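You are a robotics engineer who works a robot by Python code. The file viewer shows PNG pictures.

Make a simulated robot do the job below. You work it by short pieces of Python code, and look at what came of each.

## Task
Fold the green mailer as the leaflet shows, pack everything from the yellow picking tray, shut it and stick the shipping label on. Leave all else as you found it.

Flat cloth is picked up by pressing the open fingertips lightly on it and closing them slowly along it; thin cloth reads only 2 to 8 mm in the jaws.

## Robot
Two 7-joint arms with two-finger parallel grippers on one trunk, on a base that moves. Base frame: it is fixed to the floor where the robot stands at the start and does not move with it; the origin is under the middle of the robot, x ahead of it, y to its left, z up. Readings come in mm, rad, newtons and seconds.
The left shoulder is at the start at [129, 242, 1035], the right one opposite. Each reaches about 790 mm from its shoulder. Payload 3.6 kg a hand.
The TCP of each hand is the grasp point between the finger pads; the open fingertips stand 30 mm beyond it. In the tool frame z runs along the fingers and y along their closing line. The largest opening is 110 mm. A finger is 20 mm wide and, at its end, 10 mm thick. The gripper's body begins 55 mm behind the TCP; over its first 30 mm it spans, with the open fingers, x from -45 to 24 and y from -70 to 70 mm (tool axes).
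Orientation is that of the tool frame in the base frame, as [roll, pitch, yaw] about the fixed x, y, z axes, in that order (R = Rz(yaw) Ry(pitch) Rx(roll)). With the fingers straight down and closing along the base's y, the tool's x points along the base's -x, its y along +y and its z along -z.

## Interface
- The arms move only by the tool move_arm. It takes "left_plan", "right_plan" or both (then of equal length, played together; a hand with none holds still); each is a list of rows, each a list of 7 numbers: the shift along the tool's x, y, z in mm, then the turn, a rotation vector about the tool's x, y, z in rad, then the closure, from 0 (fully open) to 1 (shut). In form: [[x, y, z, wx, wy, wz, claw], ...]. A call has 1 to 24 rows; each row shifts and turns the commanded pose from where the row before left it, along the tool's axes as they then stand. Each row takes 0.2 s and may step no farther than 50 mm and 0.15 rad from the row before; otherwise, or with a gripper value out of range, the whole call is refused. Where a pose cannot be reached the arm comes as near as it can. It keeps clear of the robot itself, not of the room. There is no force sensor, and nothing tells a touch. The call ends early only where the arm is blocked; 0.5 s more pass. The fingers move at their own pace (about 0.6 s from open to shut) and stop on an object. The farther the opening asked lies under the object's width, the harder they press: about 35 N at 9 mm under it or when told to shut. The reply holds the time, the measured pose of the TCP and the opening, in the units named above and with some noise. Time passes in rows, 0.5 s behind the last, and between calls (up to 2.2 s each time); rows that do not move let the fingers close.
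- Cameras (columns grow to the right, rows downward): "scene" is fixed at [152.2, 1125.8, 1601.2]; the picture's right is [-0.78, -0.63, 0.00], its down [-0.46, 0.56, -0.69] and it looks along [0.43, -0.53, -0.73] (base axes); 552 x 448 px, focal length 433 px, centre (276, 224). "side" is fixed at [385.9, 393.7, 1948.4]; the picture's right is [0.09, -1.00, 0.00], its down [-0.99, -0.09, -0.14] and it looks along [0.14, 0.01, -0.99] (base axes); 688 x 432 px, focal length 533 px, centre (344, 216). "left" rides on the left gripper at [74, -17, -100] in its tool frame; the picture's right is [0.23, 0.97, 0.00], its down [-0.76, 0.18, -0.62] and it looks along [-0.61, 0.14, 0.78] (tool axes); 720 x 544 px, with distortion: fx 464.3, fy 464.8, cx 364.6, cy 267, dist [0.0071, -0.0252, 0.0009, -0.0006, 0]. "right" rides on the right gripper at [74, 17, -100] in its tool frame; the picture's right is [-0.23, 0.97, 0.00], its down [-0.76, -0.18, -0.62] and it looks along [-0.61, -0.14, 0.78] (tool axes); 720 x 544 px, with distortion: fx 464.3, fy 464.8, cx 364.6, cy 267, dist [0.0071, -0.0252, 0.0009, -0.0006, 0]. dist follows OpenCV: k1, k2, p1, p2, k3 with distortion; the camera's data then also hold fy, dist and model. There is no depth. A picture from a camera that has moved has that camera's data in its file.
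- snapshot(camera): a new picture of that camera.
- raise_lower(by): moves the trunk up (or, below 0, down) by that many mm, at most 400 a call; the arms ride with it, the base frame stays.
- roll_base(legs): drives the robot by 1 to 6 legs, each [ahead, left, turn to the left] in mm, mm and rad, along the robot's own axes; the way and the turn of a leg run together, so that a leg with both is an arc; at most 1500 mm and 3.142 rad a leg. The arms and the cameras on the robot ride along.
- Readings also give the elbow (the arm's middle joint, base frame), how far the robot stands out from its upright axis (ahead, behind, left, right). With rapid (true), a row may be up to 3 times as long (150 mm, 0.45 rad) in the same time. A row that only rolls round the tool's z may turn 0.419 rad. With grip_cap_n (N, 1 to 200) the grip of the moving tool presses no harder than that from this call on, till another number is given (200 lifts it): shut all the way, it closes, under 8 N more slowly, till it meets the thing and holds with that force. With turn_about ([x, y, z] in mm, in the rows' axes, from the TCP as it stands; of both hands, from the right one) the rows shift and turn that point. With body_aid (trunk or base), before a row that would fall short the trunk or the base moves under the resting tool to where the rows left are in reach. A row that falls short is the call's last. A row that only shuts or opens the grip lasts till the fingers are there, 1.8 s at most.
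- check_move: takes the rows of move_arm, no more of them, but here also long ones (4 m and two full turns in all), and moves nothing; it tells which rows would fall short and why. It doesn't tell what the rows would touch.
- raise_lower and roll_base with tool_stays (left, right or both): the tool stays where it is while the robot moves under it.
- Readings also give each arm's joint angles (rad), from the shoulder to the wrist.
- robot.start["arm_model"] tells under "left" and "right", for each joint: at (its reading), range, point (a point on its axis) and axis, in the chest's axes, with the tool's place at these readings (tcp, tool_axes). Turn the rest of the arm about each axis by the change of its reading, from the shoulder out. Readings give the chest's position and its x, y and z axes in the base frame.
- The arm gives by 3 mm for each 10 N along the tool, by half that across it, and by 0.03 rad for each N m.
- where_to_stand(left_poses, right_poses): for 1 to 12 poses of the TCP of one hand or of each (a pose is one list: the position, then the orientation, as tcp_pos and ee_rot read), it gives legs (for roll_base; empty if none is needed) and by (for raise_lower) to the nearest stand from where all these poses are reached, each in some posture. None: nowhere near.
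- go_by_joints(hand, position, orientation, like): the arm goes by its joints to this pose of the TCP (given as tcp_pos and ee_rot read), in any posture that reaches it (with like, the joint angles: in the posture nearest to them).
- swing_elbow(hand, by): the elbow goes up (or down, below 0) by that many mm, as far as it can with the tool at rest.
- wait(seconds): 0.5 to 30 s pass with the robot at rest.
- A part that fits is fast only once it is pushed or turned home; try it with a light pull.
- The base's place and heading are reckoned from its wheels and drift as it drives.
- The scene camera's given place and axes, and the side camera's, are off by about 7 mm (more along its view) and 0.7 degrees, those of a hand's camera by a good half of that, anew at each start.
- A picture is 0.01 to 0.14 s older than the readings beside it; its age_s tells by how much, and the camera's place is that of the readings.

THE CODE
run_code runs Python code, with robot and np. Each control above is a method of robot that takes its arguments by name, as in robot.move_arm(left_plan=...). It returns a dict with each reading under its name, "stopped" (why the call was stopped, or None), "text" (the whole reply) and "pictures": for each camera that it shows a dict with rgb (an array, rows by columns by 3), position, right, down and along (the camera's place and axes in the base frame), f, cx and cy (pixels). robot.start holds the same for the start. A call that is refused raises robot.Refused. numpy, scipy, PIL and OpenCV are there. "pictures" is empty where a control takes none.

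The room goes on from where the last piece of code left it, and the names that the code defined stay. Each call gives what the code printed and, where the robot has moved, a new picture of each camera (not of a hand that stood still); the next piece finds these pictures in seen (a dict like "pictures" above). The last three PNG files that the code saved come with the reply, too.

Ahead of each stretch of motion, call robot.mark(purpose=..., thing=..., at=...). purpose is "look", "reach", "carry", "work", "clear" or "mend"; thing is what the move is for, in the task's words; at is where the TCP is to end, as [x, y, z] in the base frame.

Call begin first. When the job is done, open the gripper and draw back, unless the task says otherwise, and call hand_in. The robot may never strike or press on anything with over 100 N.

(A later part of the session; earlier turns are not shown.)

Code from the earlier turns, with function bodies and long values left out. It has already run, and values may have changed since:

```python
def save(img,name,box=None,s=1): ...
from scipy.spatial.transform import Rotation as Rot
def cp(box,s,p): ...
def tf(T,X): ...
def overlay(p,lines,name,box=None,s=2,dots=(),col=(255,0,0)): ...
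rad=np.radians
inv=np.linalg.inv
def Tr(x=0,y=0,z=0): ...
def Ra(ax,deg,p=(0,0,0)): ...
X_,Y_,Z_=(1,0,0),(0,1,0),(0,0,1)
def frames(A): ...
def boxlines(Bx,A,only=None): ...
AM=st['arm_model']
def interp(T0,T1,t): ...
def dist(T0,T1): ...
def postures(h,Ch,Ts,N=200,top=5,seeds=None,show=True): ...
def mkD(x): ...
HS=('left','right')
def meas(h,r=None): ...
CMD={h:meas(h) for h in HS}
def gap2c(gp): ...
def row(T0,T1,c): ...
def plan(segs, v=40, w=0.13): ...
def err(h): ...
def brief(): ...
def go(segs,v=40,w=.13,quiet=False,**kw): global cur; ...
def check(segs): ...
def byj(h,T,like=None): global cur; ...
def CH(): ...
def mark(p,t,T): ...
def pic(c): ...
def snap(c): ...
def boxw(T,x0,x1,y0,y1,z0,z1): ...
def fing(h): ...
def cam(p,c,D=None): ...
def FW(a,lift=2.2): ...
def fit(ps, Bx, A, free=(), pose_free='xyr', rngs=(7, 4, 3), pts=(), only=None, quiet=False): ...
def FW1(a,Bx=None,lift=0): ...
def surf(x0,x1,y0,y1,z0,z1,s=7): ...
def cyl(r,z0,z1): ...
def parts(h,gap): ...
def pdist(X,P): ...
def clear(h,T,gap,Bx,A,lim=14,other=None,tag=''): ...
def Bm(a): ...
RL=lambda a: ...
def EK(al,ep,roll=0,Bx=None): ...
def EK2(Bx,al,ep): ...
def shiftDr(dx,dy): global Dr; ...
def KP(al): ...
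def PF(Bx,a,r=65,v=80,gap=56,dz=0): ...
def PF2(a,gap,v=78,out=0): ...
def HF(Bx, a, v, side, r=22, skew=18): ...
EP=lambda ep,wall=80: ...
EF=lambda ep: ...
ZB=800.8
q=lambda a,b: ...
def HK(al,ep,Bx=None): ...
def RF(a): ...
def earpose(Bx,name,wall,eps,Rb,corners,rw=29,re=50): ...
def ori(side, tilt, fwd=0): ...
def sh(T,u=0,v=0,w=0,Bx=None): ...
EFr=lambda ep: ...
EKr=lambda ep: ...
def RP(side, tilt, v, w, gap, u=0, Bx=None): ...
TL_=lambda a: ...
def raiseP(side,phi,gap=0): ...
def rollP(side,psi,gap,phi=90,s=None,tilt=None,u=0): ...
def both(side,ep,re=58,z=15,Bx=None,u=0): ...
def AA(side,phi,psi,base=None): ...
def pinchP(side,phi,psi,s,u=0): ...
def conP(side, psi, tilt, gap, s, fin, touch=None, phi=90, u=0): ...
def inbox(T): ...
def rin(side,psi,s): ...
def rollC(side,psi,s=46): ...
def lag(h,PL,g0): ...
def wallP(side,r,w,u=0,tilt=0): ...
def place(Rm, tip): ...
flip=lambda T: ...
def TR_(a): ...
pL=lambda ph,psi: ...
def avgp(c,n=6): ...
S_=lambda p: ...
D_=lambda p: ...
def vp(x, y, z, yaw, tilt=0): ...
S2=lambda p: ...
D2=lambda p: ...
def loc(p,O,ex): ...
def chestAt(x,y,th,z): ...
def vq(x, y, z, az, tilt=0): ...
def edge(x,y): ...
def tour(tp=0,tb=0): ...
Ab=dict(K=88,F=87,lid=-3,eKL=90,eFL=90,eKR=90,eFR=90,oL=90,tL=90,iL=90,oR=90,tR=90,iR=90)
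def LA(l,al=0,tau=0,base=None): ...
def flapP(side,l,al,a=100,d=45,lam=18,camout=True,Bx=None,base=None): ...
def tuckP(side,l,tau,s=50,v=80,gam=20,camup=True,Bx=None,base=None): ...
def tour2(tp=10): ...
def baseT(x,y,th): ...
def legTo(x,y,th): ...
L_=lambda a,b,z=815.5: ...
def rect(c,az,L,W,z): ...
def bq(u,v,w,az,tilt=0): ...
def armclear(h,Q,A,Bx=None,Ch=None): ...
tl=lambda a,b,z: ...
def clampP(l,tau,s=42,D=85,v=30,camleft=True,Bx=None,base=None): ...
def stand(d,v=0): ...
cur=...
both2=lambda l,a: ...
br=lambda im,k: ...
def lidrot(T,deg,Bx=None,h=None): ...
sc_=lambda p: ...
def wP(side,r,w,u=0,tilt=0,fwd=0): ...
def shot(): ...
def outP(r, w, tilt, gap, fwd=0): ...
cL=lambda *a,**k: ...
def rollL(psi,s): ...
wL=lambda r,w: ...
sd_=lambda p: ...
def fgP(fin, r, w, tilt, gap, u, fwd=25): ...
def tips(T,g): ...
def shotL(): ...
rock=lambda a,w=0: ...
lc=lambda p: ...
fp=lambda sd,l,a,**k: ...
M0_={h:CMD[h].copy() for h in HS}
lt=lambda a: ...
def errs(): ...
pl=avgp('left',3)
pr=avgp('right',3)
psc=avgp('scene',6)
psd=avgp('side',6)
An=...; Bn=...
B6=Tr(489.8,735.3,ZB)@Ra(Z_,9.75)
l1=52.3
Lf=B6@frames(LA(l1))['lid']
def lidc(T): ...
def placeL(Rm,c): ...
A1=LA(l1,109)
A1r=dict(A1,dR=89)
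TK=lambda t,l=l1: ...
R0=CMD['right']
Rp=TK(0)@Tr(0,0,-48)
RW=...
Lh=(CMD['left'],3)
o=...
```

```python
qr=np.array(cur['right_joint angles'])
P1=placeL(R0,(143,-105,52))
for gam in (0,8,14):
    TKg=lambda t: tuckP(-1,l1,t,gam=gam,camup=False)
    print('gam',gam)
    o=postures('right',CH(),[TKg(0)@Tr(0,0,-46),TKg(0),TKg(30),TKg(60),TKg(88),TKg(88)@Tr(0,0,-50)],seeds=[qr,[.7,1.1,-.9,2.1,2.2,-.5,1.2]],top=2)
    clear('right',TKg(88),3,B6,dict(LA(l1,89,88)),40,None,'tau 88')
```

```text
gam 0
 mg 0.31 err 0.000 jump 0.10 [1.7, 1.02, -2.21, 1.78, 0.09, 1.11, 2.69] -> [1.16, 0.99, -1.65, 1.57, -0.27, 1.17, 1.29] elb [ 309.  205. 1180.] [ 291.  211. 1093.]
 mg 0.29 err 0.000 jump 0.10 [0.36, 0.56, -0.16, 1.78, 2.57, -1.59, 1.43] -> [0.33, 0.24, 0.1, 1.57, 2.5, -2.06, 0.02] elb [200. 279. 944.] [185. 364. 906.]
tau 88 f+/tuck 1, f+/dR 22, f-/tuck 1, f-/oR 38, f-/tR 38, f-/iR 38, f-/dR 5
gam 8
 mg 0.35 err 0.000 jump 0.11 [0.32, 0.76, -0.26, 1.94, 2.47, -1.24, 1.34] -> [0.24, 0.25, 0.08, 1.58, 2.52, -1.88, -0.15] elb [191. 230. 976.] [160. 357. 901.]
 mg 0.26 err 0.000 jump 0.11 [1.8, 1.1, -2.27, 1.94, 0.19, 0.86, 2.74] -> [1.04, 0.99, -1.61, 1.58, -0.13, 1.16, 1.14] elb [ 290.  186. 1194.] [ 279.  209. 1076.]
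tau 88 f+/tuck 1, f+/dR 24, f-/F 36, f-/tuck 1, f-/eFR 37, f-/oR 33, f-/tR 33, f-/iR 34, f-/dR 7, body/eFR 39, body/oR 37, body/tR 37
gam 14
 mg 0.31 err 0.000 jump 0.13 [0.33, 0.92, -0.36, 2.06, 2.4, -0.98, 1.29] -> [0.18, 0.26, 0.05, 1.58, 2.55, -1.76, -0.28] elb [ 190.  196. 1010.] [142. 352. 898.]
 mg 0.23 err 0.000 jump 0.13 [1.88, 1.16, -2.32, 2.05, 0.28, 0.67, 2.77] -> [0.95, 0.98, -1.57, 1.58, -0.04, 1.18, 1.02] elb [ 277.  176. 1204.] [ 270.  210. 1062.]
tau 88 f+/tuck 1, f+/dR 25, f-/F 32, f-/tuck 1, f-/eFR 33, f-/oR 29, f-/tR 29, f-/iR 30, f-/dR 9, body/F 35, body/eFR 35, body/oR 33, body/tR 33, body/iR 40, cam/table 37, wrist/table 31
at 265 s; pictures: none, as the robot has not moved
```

```python
TK=lambda t,l=l1: tuckP(-1,l,t,gam=8,camup=False)
Rp=TK(0)@Tr(0,0,-46); print(lidc(Rp))
def flat(T,deg):   # pitch the tool up about the horizontal axis across it
    z=T[:3,2]; ax=np.cross(z,[0,0,1]); ax/=np.linalg.norm(ax); X=T.copy(); X[:3,:3]=Rot.from_rotvec(ax*rad(deg)).as_matrix()@T[:3,:3]; return X
RW=[placeL(R0,(102,-100,47)),placeL(R0,(145,-104,51)),placeL(flat(interp(R0,Rp,.12),4),(152,-142,46)),placeL(flat(interp(R0,Rp,.38),7),(158,-156,36)),placeL(flat(interp(R0,Rp,.72),3),(190,-152,15)),Rp]
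SH=tf(CH(),AM['right']['point'][1]); print(SH)
for a,b in zip([R0]+RW[:-1],RW):
    for f in (.5,1): T=interp(a,b,f); clear('right',T,34,B6,A1r,18,Lh,str(lidc(T))+' d %.0f'%np.linalg.norm(tf(T,[0,0,-190])-SH))
r=check([{'right':T} for T in RW+[TK(0),TK(45),TK(88),TK(88)@Tr(0,0,-50)]])
o=postures('right',CH(),[R0]+RW+[TK(0),TK(45),TK(88),TK(88)@Tr(0,0,-50)],seeds=[np.array(cur['right_joint angles'])],top=1); print(o[0].round(2))
```

```text
[ 214.9 -125.6    0. ]
[  87.   424.7 1197.9]
[101.1 -98.1  45.7] d 329 f-/eFR 13, f-/oR 9, f-/tR 9, f-/iR 9, f-/dR 0, body/tuck 5, hands 48
[ 102. -100.   47.] d 327 f-/eFR 13, f-/oR 8, f-/tR 8, f-/iR 9, f-/dR 0, body/tuck 6, hands 50
[ 123.5 -102.    49. ] d 307 f-/dR 0, body/tuck 8, hands 53
[ 145. -104.   51.] d 287 f-/dR 13, body/tuck 10, hands 56
[ 148.4 -123.    48.6] d 267 f+/dR 10, body/tuck 9, hands 80
[ 152. -142.   46.] d 253 f+/dR 14, body/tuck 17, hands 106
[ 154.3 -148.9   41.5] d 252 hands 139
[ 158. -156.   36.] d 271 hands 165
[ 173.3 -153.4   26.4] d 302 hands 170
[ 190. -152.   15.] d 342 hands 179
[ 202.4 -138.2    8. ] d 366 hands 168
[ 214.9 -125.6    0. ] d 388 hands 155
every row is in reach
 mg 0.03 err 0.000 jump 0.35 [0.86, 0.52, -1.36, 2.18, 0.49, -2.03, 2.38] -> [0.24, 0.33, -0.01, 1.58, 2.55, -1.77, -0.24] elb [300. 327. 990.] [162. 334. 907.]
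[[ 0.9  0.5 -1.4  2.2  0.5 -2.   2.4]
 [ 0.8  0.5 -1.3  2.2  0.5 -2.   2.4]
 [ 0.7  0.5 -1.2  2.3  0.5 -2.2  2.4]
 [ 0.7  0.8 -1.2  2.5  0.5 -1.8  2.3]
 [ 0.7  1.2 -1.   2.4  0.7 -0.9  2.1]
 [ 0.9  1.3 -1.1  2.1  2.3 -0.6  1. ]
 [ 0.5  1.  -0.7  1.9  2.7 -1.   1. ]
 [ 0.5  0.9 -0.7  2.   2.5 -0.9  1.1]
 [ 0.2  0.6 -0.3  1.9  2.4 -1.2  0.4]
 [ 0.2  0.3 -0.1  1.6  2.4 -1.6 -0.3]
 [ 0.2  0.3 -0.   1.6  2.5 -1.8 -0.2]]
at 265 s; pictures: scene, side
```

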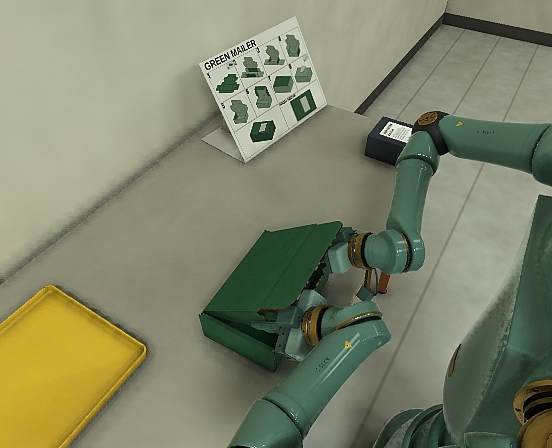

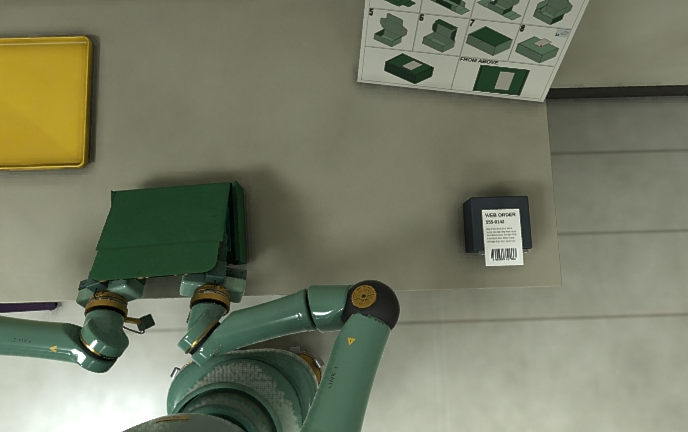

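```python
RW=[placeL(R0,(102,-100,47)),placeL(flat(R0,2),(145,-104,51)),placeL(flat(interp(R0,Rp,.12),13),(150,-142,46)),placeL(flat(interp(R0,Rp,.40),15),(156,-156,36)),placeL(flat(interp(R0,Rp,.74),5),(190,-152,15)),Rp]
G=[34,34,24,24,28,30]
for a,b,g in zip([R0]+RW[:-1],RW,G):
    for f in (.5,1): T=interp(a,b,f); clear('right',T,g,B6,A1r,20,Lh,str(lidc(T))+' d %.0f'%np.linalg.norm(tf(T,[0,0,-190])-SH))
r=check([{'right':T} for T in RW+[TK(0),TK(45),TK(88),TK(88)@Tr(0,0,-50)]])
if 'every row' in r['text']:
    mark('reach','tuck of the green mailer',Rp)
    segs=[{'right':RW[0],'rg':34,'n':2,'ramp':True},{'right':RW[1],'n':2}]+[{'right':T,'rg':g} for T,g in zip(RW[2:],G[2:])]
    go(segs,v=35,w=.13)
    pl=avgp('left',2); pr=avgp('right',3); psc=avgp('scene',3); psd=avgp('side',3)
    overlay(dict(pr,rgb=br(pr['rgb'],2)),boxlines(B6,A1r)+fing('right'),'c.png',s=1.5)
```

```text
[101.1 -98.1  45.7] d 329 f-/eFR 13, f-/oR 9, f-/tR 9, f-/iR 9, f-/dR 0, body/tuck 5, wrist/tuck 19, hands 48
[ 102. -100.   47.] d 327 f-/eFR 13, f-/oR 8, f-/tR 8, f-/iR 9, f-/dR 0, body/tuck 6, hands 50
[ 123.5 -102.    49. ] d 308 f-/oR 20, f-/tR 20, f-/dR 0, body/tuck 10, hands 53
[ 145. -104.   51.] d 288 f-/dR 13, body/tuck 14, hands 56
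[ 147.4 -122.9   48.6] d 271 f+/dR 10, body/tuck 18, hands 79
[ 150. -142.   46.] d 259 f+/dR 16, hands 103
[ 151.9 -148.8   41.6] d 257 hands 138
[ 156. -156.   36.] d 282 hands 169
[ 172.2 -153.5   26.4] d 311 hands 173
[ 190. -152.   15.] d 351 hands 180
[ 202.4 -138.4    7.9] d 370 hands 167
[ 214.9 -125.6    0. ] d 388 hands 155
every row is in reach
rows 22
t 269.8 stopped: None chest z 1197.4
  left [421.9 820.8 921.2] err [-1.5 -1.4 -2.1] [0.1 0.5 0. ] gap 2.2 q [1.33, 0.5, -1.83, 2.18, 0.77, -2.08, 2.84] elb [ 244. 1076. 1083.]
  right [ 423.2  566.3 1015.2] err [0.5 0.1 0.4] [0.2 0.2 0.1] gap 30.2 q [1.89, 1.08, -2.38, 1.95, 0.26, 0.89, 2.67] elb [ 293.  195. 1206.]
at 270 s; pictures: scene, right, side, c.png
```

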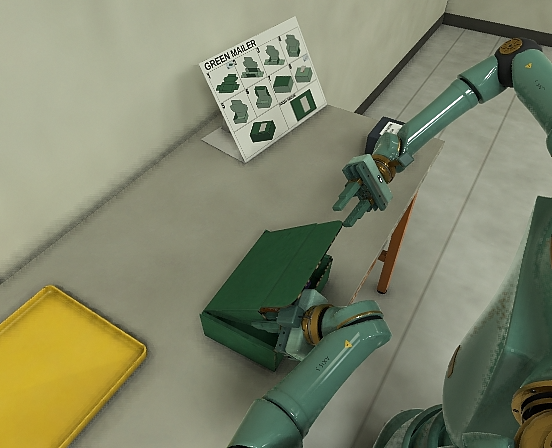

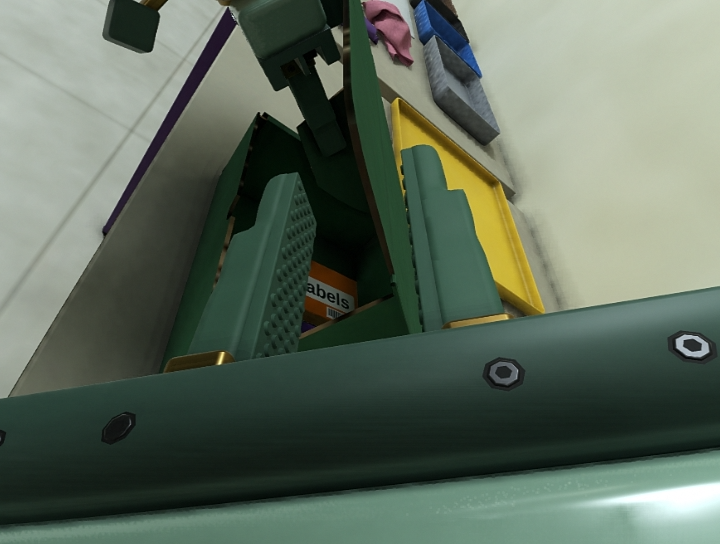

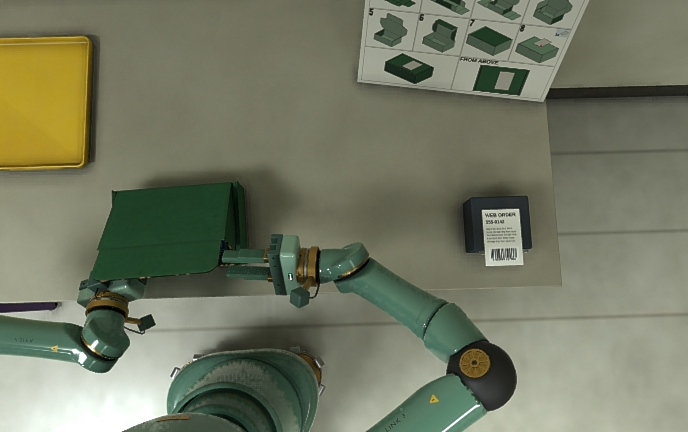

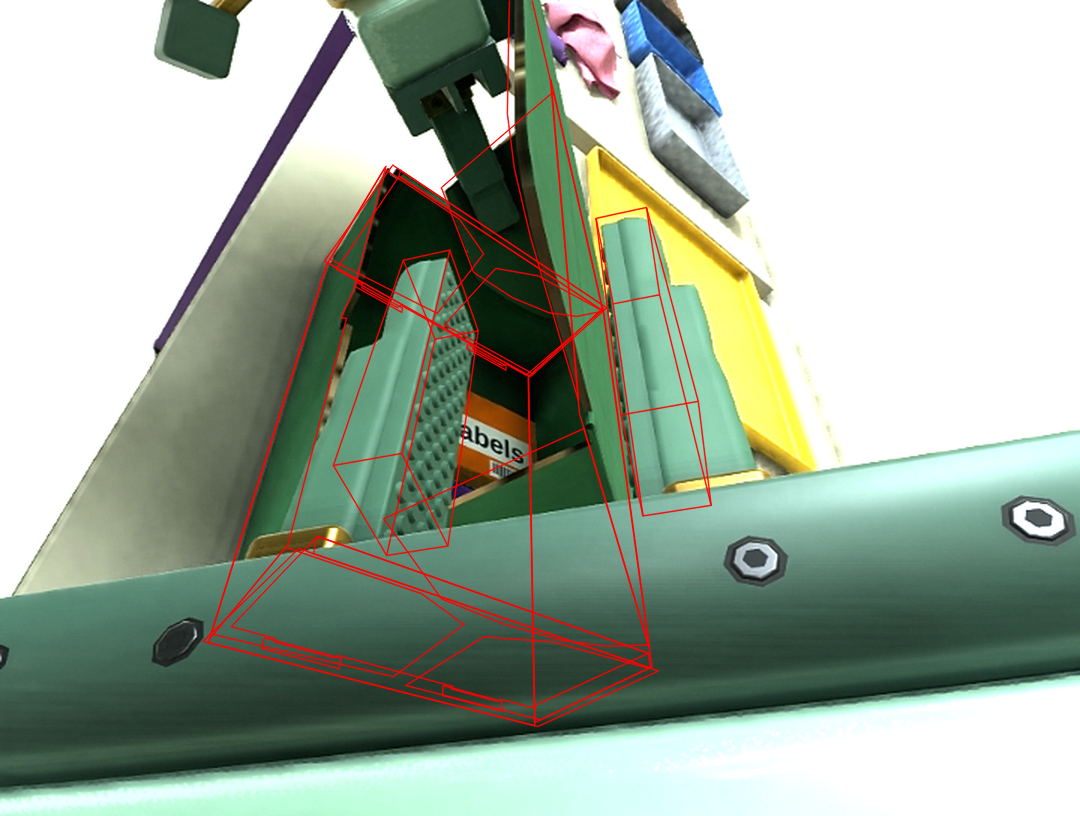

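```python
def path(Ts,v=40,w=.135):
    out=[]
    for a,b in zip(Ts[:-1],Ts[1:]):
        d,an=dist(a,b); n=max(1,int(np.ceil(max(d/v,an/w)-1e-6))); out+=[interp(a,b,(i+1)/n) for i in range(n)]
    return out
sr=cp((0,0),1.5,(0,0))
Bn,An=fit([psd,psc,pr],B6,A1r,free=('lid','tuck'),rngs=(6,4,3),only=['base','F','K','lid','tuck','oL','tL','oR','tR'])
print(tf(inv(Lf),tf(Bn@frames(An)['tuck'],[320.5+50,-80,0]))-[162,0,0])
save(br(pr['rgb'],2),'c.png',box=(280,60,460,360),s=4)
L0=CMD['left']; CP,gC=clampP(l1,92,v=0); Lp=CP@Tr(0,0,-62); print(inbox(CP),gC,inbox(Lp),np.degrees(dist(L0,Lp)[1]))
LW=[placeL(L0,(102,102,47)),placeL(flat(L0,2),(145,106,51)),placeL(interp(L0,Lp,.08),(146,150,46)),place(interp(L0,Lp,.32),[-42,176,160]),place(interp(L0,Lp,.6),[-30,150,215]),place(interp(L0,Lp,.86),[-20,70,228]),Lp]
GL=[34,34,22,22,40,100,110]
SHL=tf(CH(),AM['left']['point'][1]); A1b=LA(l1,89,0)
for a,b,g in zip([L0]+LW[:-1],LW,GL):
    for f in (.5,1): T=interp(a,b,f); clear('left',T,g,B6,A1b,20,(TK(0),3),str(inbox(T))+' d %.0f'%np.linalg.norm(tf(T,[0,0,-190])-SHL))
for l,t in ((l1,92),(l1,108),(62,108),(70,108)):
    T,g=clampP(l,t,v=0); clear('left',T,g,B6,LA(l,89,t),25,(TK(92),3),'clamp %s %.0f'%(inbox(T),g))
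r=check([{'left':T} for T in LW+[CP,clampP(l1,108,v=0)[0],clampP(70,108,v=0)[0]]])
r=check([{'right':T} for T in [TK(0),TK(30),TK(60),TK(92),TK(92)@Tr(0,0,-50)]])
```

```text
n [163, 183, 87] rms 1.08 pos [491.6 731.8 800.8] rpy [0.  0.  9.5] {'lid': (51.3, 0.1), 'tuck': (3.4, 0.6)}
[207.8 -83.4  -1. ]
[-24.9   0.  135.4] 95.32198548495761 [-13.9   0.  196.4] 123.24872957000288
[-27.6  99.9 106.2] d 327 f+/eFL 13, f+/oL 9, f+/tL 9, f+/iL 10, f+/dL 0, body/tuck 4, wrist/tuck 18, hands 118
[-29.9 102.  105.7] d 324 f+/eFL 13, f+/oL 8, f+/tL 8, f+/iL 10, f+/dL 0, body/tuck 6, hands 120
[-48.2 104.  117.1] d 305 f+/oL 20, f+/tL 20, f+/dL 2, body/tuck 10, hands 123
[-66.5 106.  128.5] d 286 f+/dL 14, body/tuck 14, hands 127
[-65.3 127.9 130.8] d 269 f-/dL 7, body/tuck 16, hands 150
[-64.3 150.  133.1] d 257 f-/dL 17, body/tuck 14, hands 175
[-52.7 162.5 146.5] d 259 body/tuck 15, hands 194
[-42. 176. 160.] d 279 hands 212
[-35.8 162.2 187.2] d 313 hands 208
[-30. 150. 215.] d 359 hands 206
[-25.2 109.4 221.1] d 408 f-/tuck 11, hands 153
[-20.  70. 228.] d 462 hands 126
[-17.1  34.9 212.1] d 495 f-/tuck 12, hands 96
[-13.9  -0.  196.4] d 531 f-/tuck 5, hands 70
clamp [-24.9   0.  135.4] 95 f+/lid 1, f-/lid 19, f-/tuck 1, hands 70
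clamp [-19.7   0.  132.6] 84 f+/lid 1, f-/lid 10, f-/tuck 1, hands 70
clamp [-26.9   0.  115.1] 84 f+/lid 1, f-/lid 10, f-/tuck 1, hands 67
clamp [-30.6  -0.   99.9] 84 f+/lid 1, f-/F 11, f-/lid 10, f-/tuck 1, hands 48
every row is in reach
every row is in reach
at 270 s; pictures: scene, side, c.png
```

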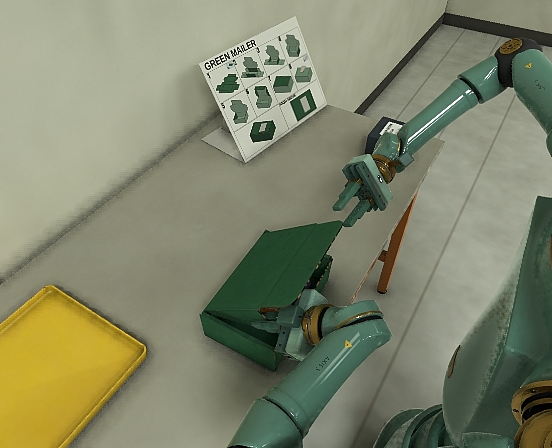

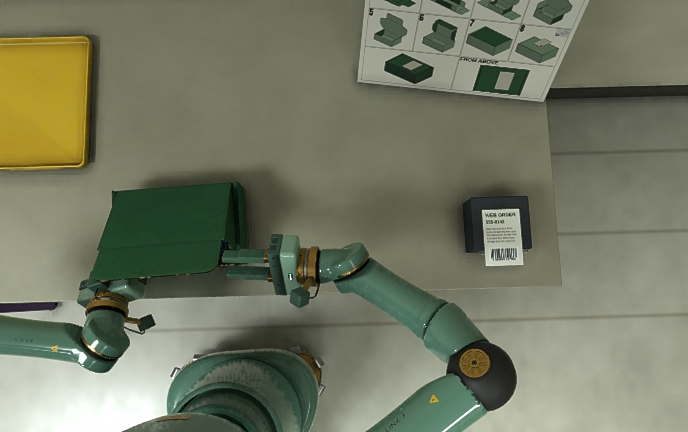

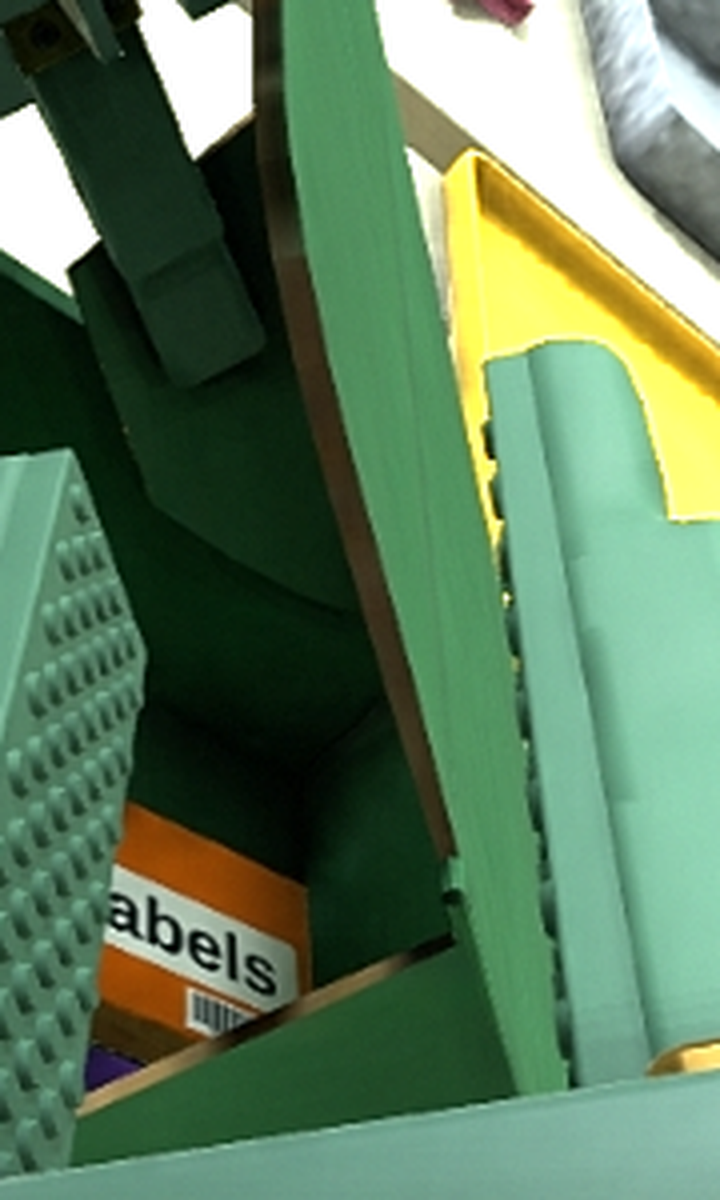

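```python
dT=Lf@Tr(-.5,-1,-1)@inv(Lf); TKa=lambda t: dT@TK(t)
mark('reach','tuck of the green mailer',TKa(0))
go([{'right':TKa(0),'rg':20,'n':2},{'rg':0,'n':1}])
if 1.2<cur['right_finger_gap']<4:
    mark('clear','left dust flap of the green mailer',LW[2])
    segs=[{'left':LW[0],'lg':34,'n':2,'ramp':True},{'left':LW[1],'n':2},{'left':LW[2],'lg':20,'n':2}]
    ok=go(segs,v=35,w=.135,quiet=True)
    PLl=path(LW[2:],38,.135); n=len(PLl); ts=list(np.linspace(0,92,14)[1:]); print(n,len(ts))
    if ok:
        mark('work','tuck of the green mailer',TKa(92))
        segs=[{'left':PLl[min(i,n-1)],'right':TKa(ts[min(i,len(ts)-1)]),'lg':20 if i<n-7 else 110,'n':1} for i in range(max(n,len(ts)))]
        go(segs,v=45,w=.145)
pl=avgp('left',3); pr=avgp('right',3); psc=avgp('scene',4); psd=avgp('side',4)
A1c=LA(l1,89,92)
overlay(dict(pr,rgb=br(pr['rgb'],2)),boxlines(B6,A1c),'b.png',s=1.5)
overlay(dict(pl,rgb=br(pl['rgb'],2)),boxlines(B6,A1c)+fing('left'),'c.png',s=1.5)
overlay(dict(psc,rgb=br(psc['rgb'],1.5)),boxlines(B6,A1c),'a.png',box=(170,170,370,390),s=5)
```

```text
rows 3
t 271.0 stopped: None chest z 1197.4
  left [421.8 820.8 920.8] err [-1.6 -1.4 -2.5] [ 0.1  0.3 -0.1] gap 2.2 q [1.33, 0.5, -1.84, 2.18, 0.76, -2.08, 2.84] elb [ 244. 1076. 1083.]
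  right [ 420.3  610.7 1012.1] err [-0.9 -0.5  0.7] [0.2 0.1 0.2] gap 2.0 q [1.81, 0.98, -2.28, 1.96, 0.4, 0.77, 2.62] elb [ 316.  222. 1197.]
17 13
rows 17
t 276.6 stopped: None chest z 1199.1
  left [ 480.   733.2 1025.5] err [-1.3 -0.6 -1.3] [-0.1  0.3  0. ] gap 109.4 q [1.82, 0.08, -1.7, 1.18, 2.51, -1.93, 0.14] elb [ 313.  956. 1229.]
  right [431.7 613.9 933.3] err [-1.3  0.7 -1.1] [-0.3  0.6  0.1] gap 2.3 q [1.14, 0.89, -1.73, 1.6, 0.02, 1.05, 1.04] elb [ 300.  240. 1075.]
at 277 s; pictures: scene, right, left, side, b.png, c.png, a.png
```

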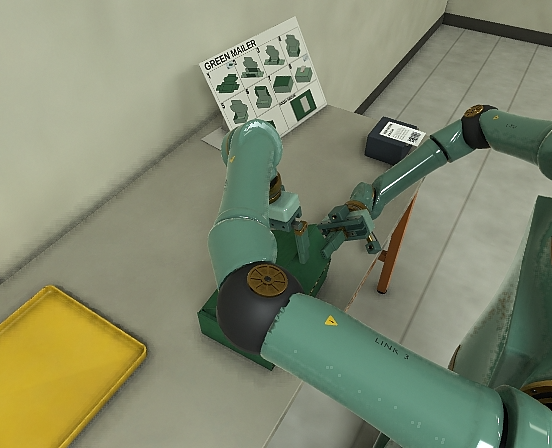

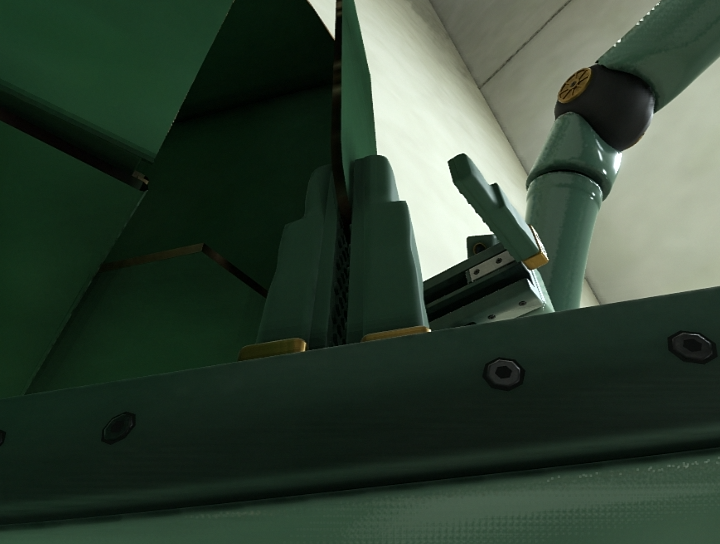

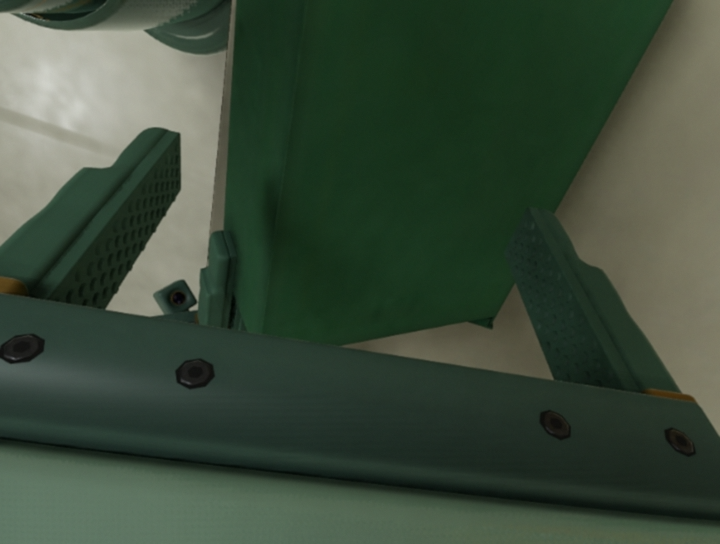

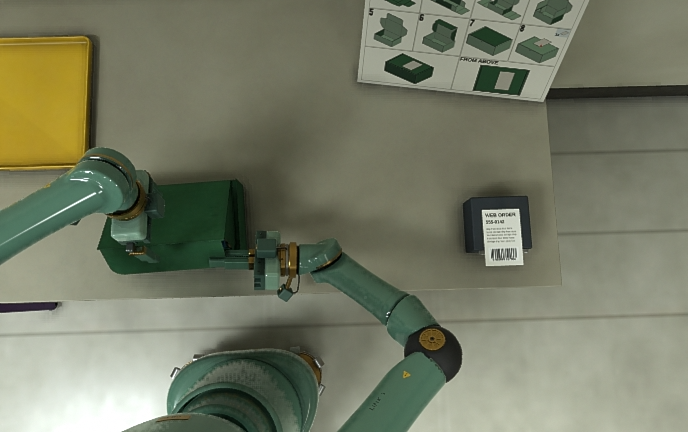

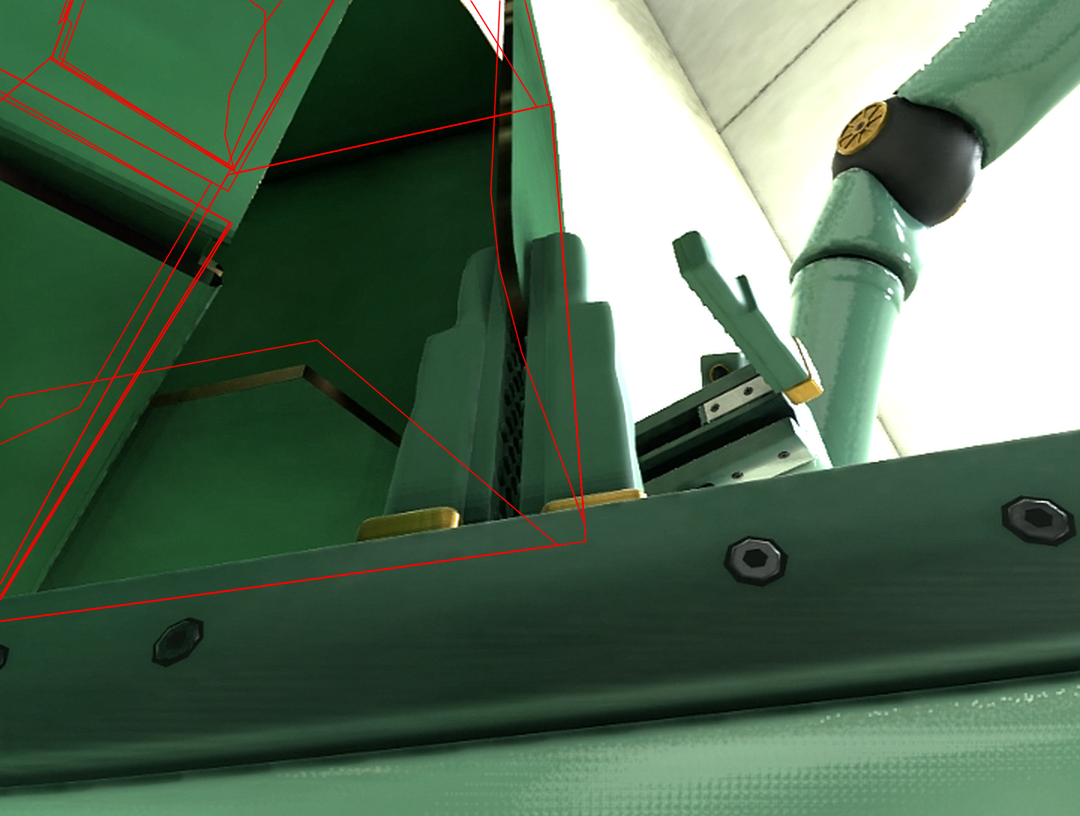

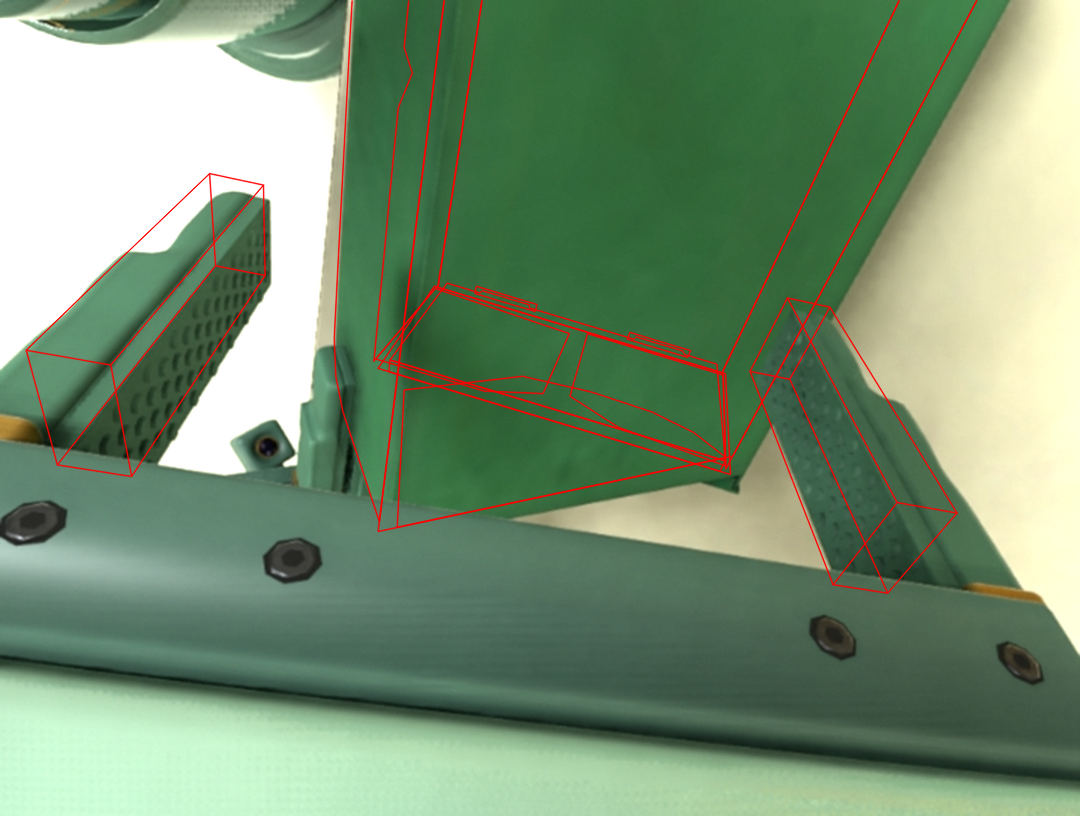

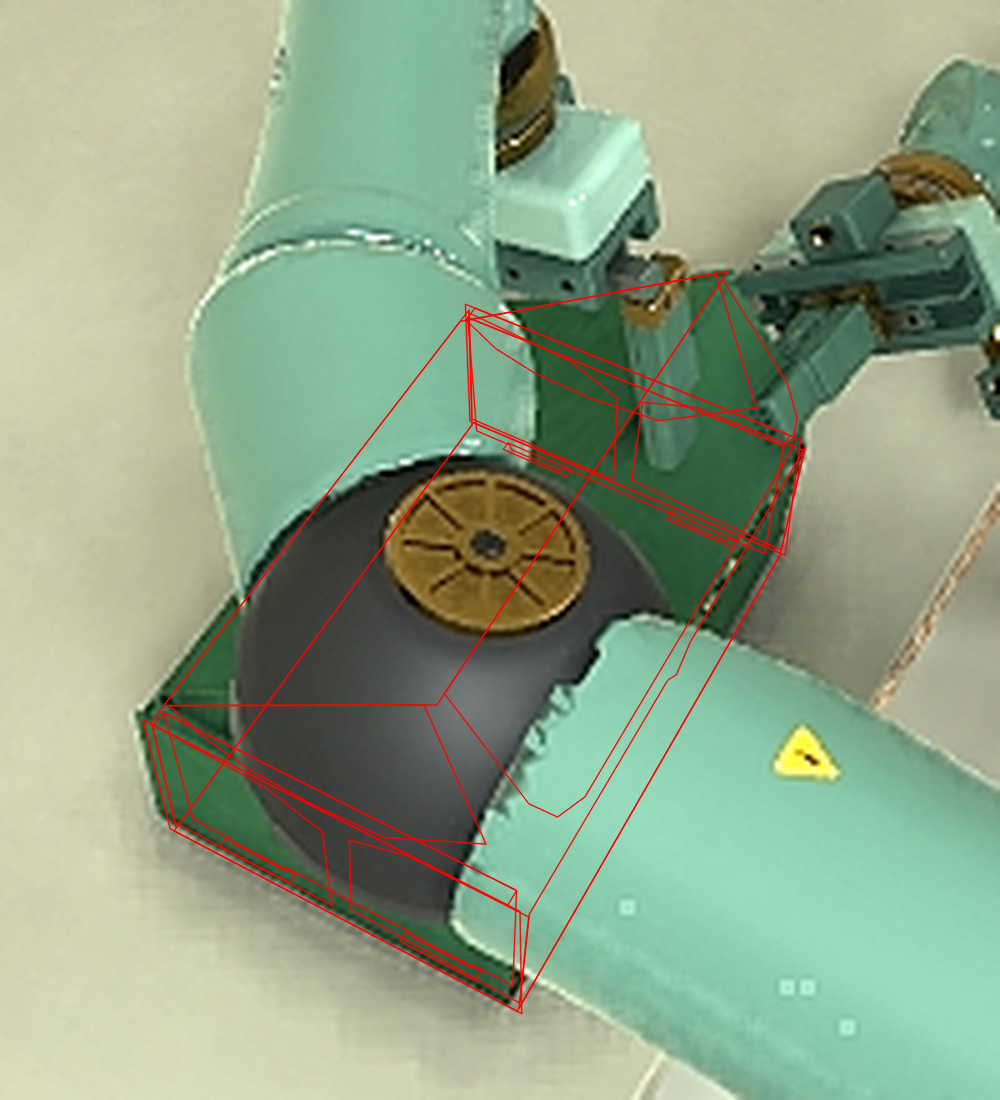

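```python
save(br(pr['rgb'],3),'b.png',box=(80,90,260,290),s=5.5)
save(br(pl['rgb'],2.5),'c.png',box=(400,240,560,360),s=6)
c15=lambda p:(p[0]/1.5-.17,p[1]/1.5-.17)
pts=[(pr,'dR',(289,-185),c15((303,371))),(pr,'oR',(-82.5,-206),c15((219,280))),(pl,'oR',(82.5,-206),c15((738,488)))]
Bn,An=fit([psd,psc,pr,pl],sh(B6,u=3,v=-4),A1c,free=('K','lid','tuck','dR'),rngs=(0,8,5,3),only=['base','F','K','lid','tuck','oL','tL','oR','tR','dR'],pts=pts)
overlay(dict(psd,rgb=br(psd['rgb'],1.5)),boxlines(Bn,An),'a.png',box=(60,155,290,325),s=5)
X=inv(Bn@frames(An)['tuck'])@meas('right'); print(X[:3,3]+30*X[:3,2]-[320.5,0,0],X[:3,1])
```

```text
n [223, 75, 11, 35] rms 2.55 pos [490.9 730.8 800.8] rpy [ 0.   0.  11.5] {'K': (87.8, 0.2), 'lid': (54.4, 0.2), 'tuck': (88.1, 0.2), 'dR': (94.3, 0.3)}
[ 56.2 -73.1  -0.7] [ 0.1  0.  -1. ]
at 277 s; pictures: b.png, c.png, a.png
```

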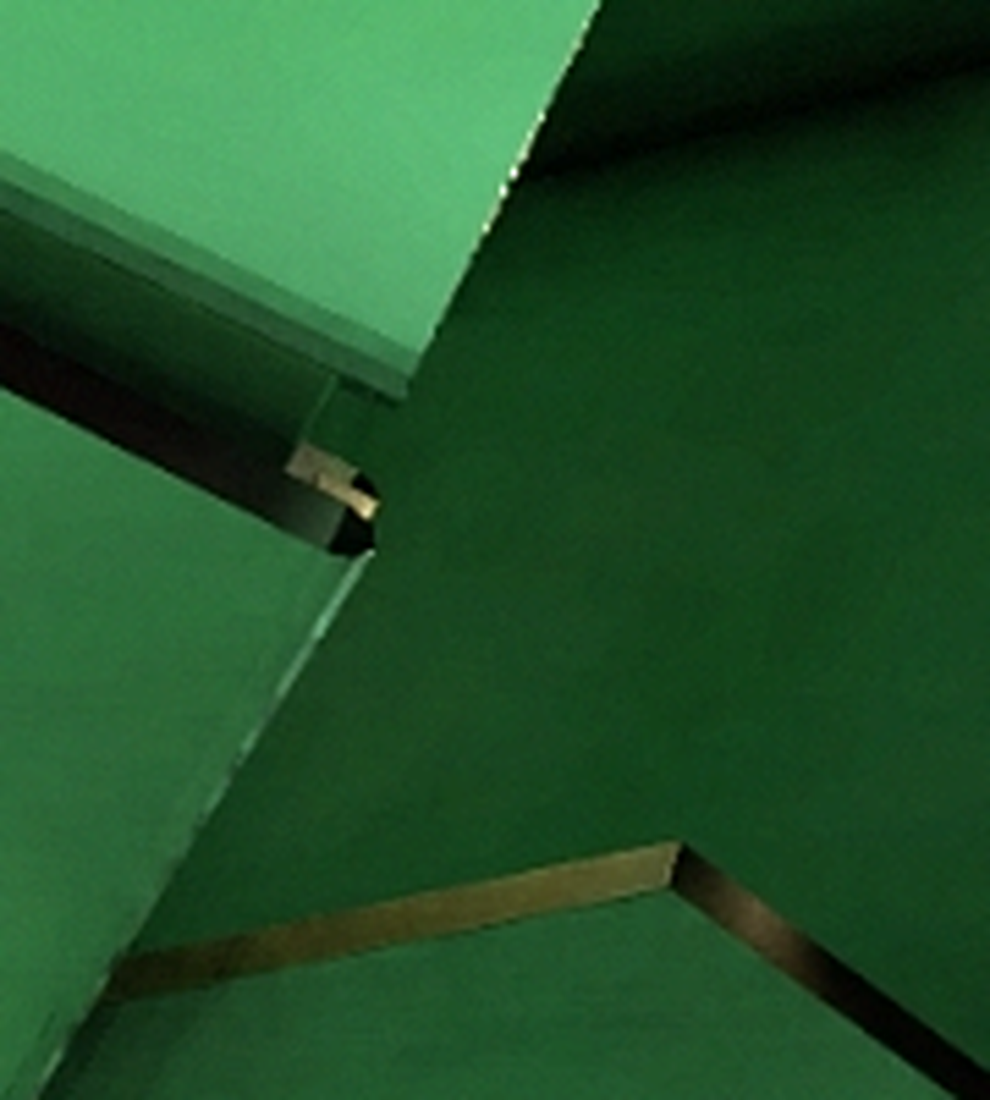

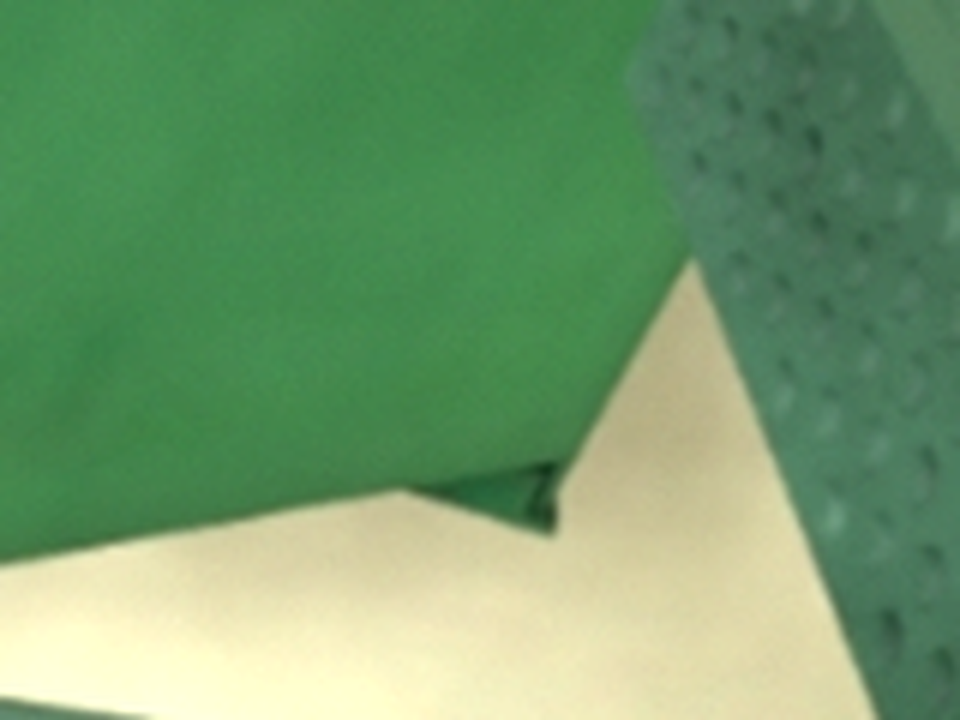

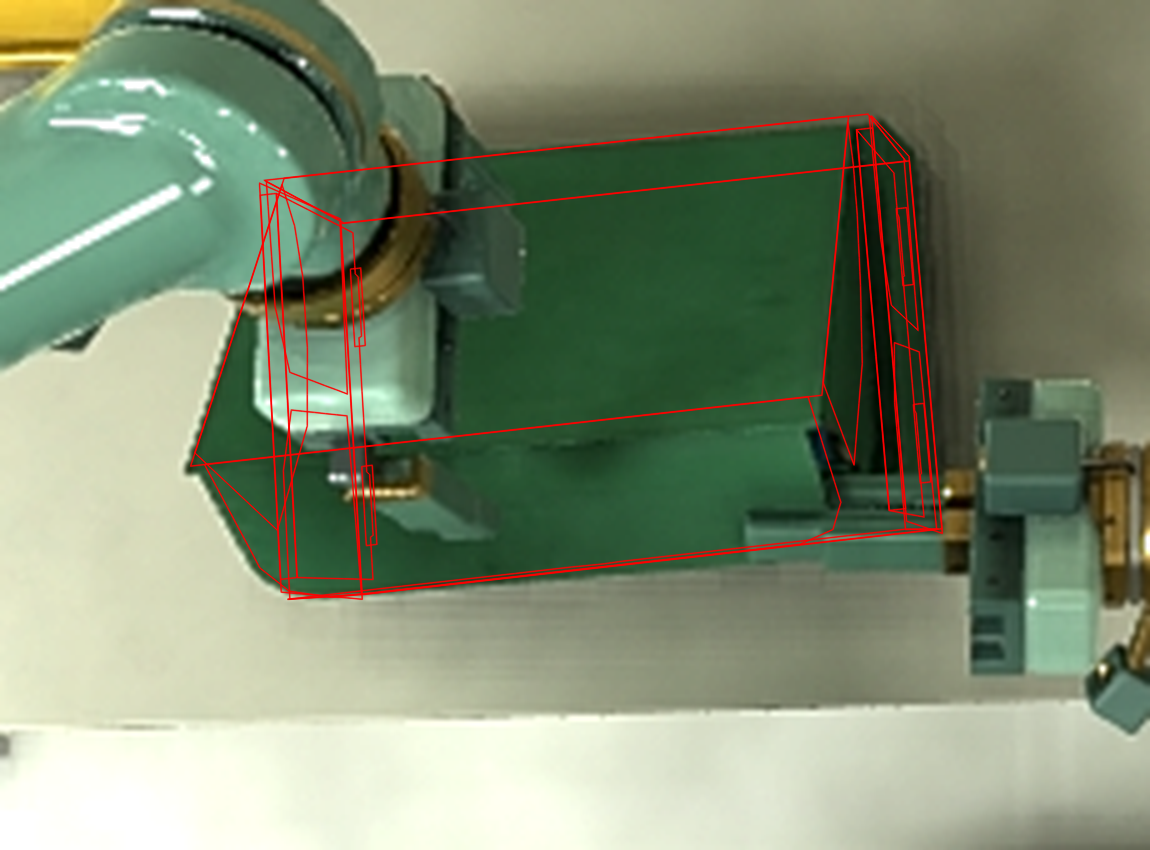

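```python
rc=lambda p: cp((80,90),5.5,p)
pts=[(pr,'dR',(289,-185),rc((678,862))),(pr,'oR',(-82.5,-206),rc((352,535))),(pl,'oR',(82.5,-206),cp((400,240),6,(545,525)))]
psd=avgp('side',6); psc=avgp('scene',6)
Bn,An=fit([psd,psc,pr,pl],sh(B6,u=3,v=-4,w=3),dict(A1c,F=85),free=('K','lid','tuck','dR'),pose_free='xyzabr',rngs=(0,8,5,3),only=['base','F','K','lid','tuck','oL','tL','oR','tR','dR'],pts=pts)
print([np.round(tf(Bn,[u,v,0])[2]-ZB,1) for u in(-80,80) for v in(122,-122)])
overlay(dict(psd,rgb=br(psd['rgb'],1.5)),boxlines(Bn,An),'a.png',box=(60,155,290,325),s=5)
overlay(dict(psc,rgb=br(psc['rgb'],1.5)),boxlines(Bn,An),'b.png',box=(180,200,360,390),s=6)
overlay(dict(pr,rgb=br(pr['rgb'],2)),boxlines(Bn,An),'c.png',s=1.5)
X=inv(Bn@frames(An)['tuck'])@meas('right'); print(X[:3,3]+30*X[:3,2]-[320.5,0,0],X[:3,1])
```

```text
n [141, 75, 31, 51] rms 1.02 pos [496.6 731.5 804.1] rpy [-0.7 -2.2 10.6] {'K': (90.4, 0.2), 'lid': (53.0, 0.2), 'tuck': (90.6, 0.2), 'dR': (90.0, 0.3)}
[np.float64(-1.4), np.float64(1.7), np.float64(4.8), np.float64(7.9)]
[ 51.1 -75.6  -0.1] [-0.  0. -1.]
at 277 s; pictures: a.png, b.png, c.png
```

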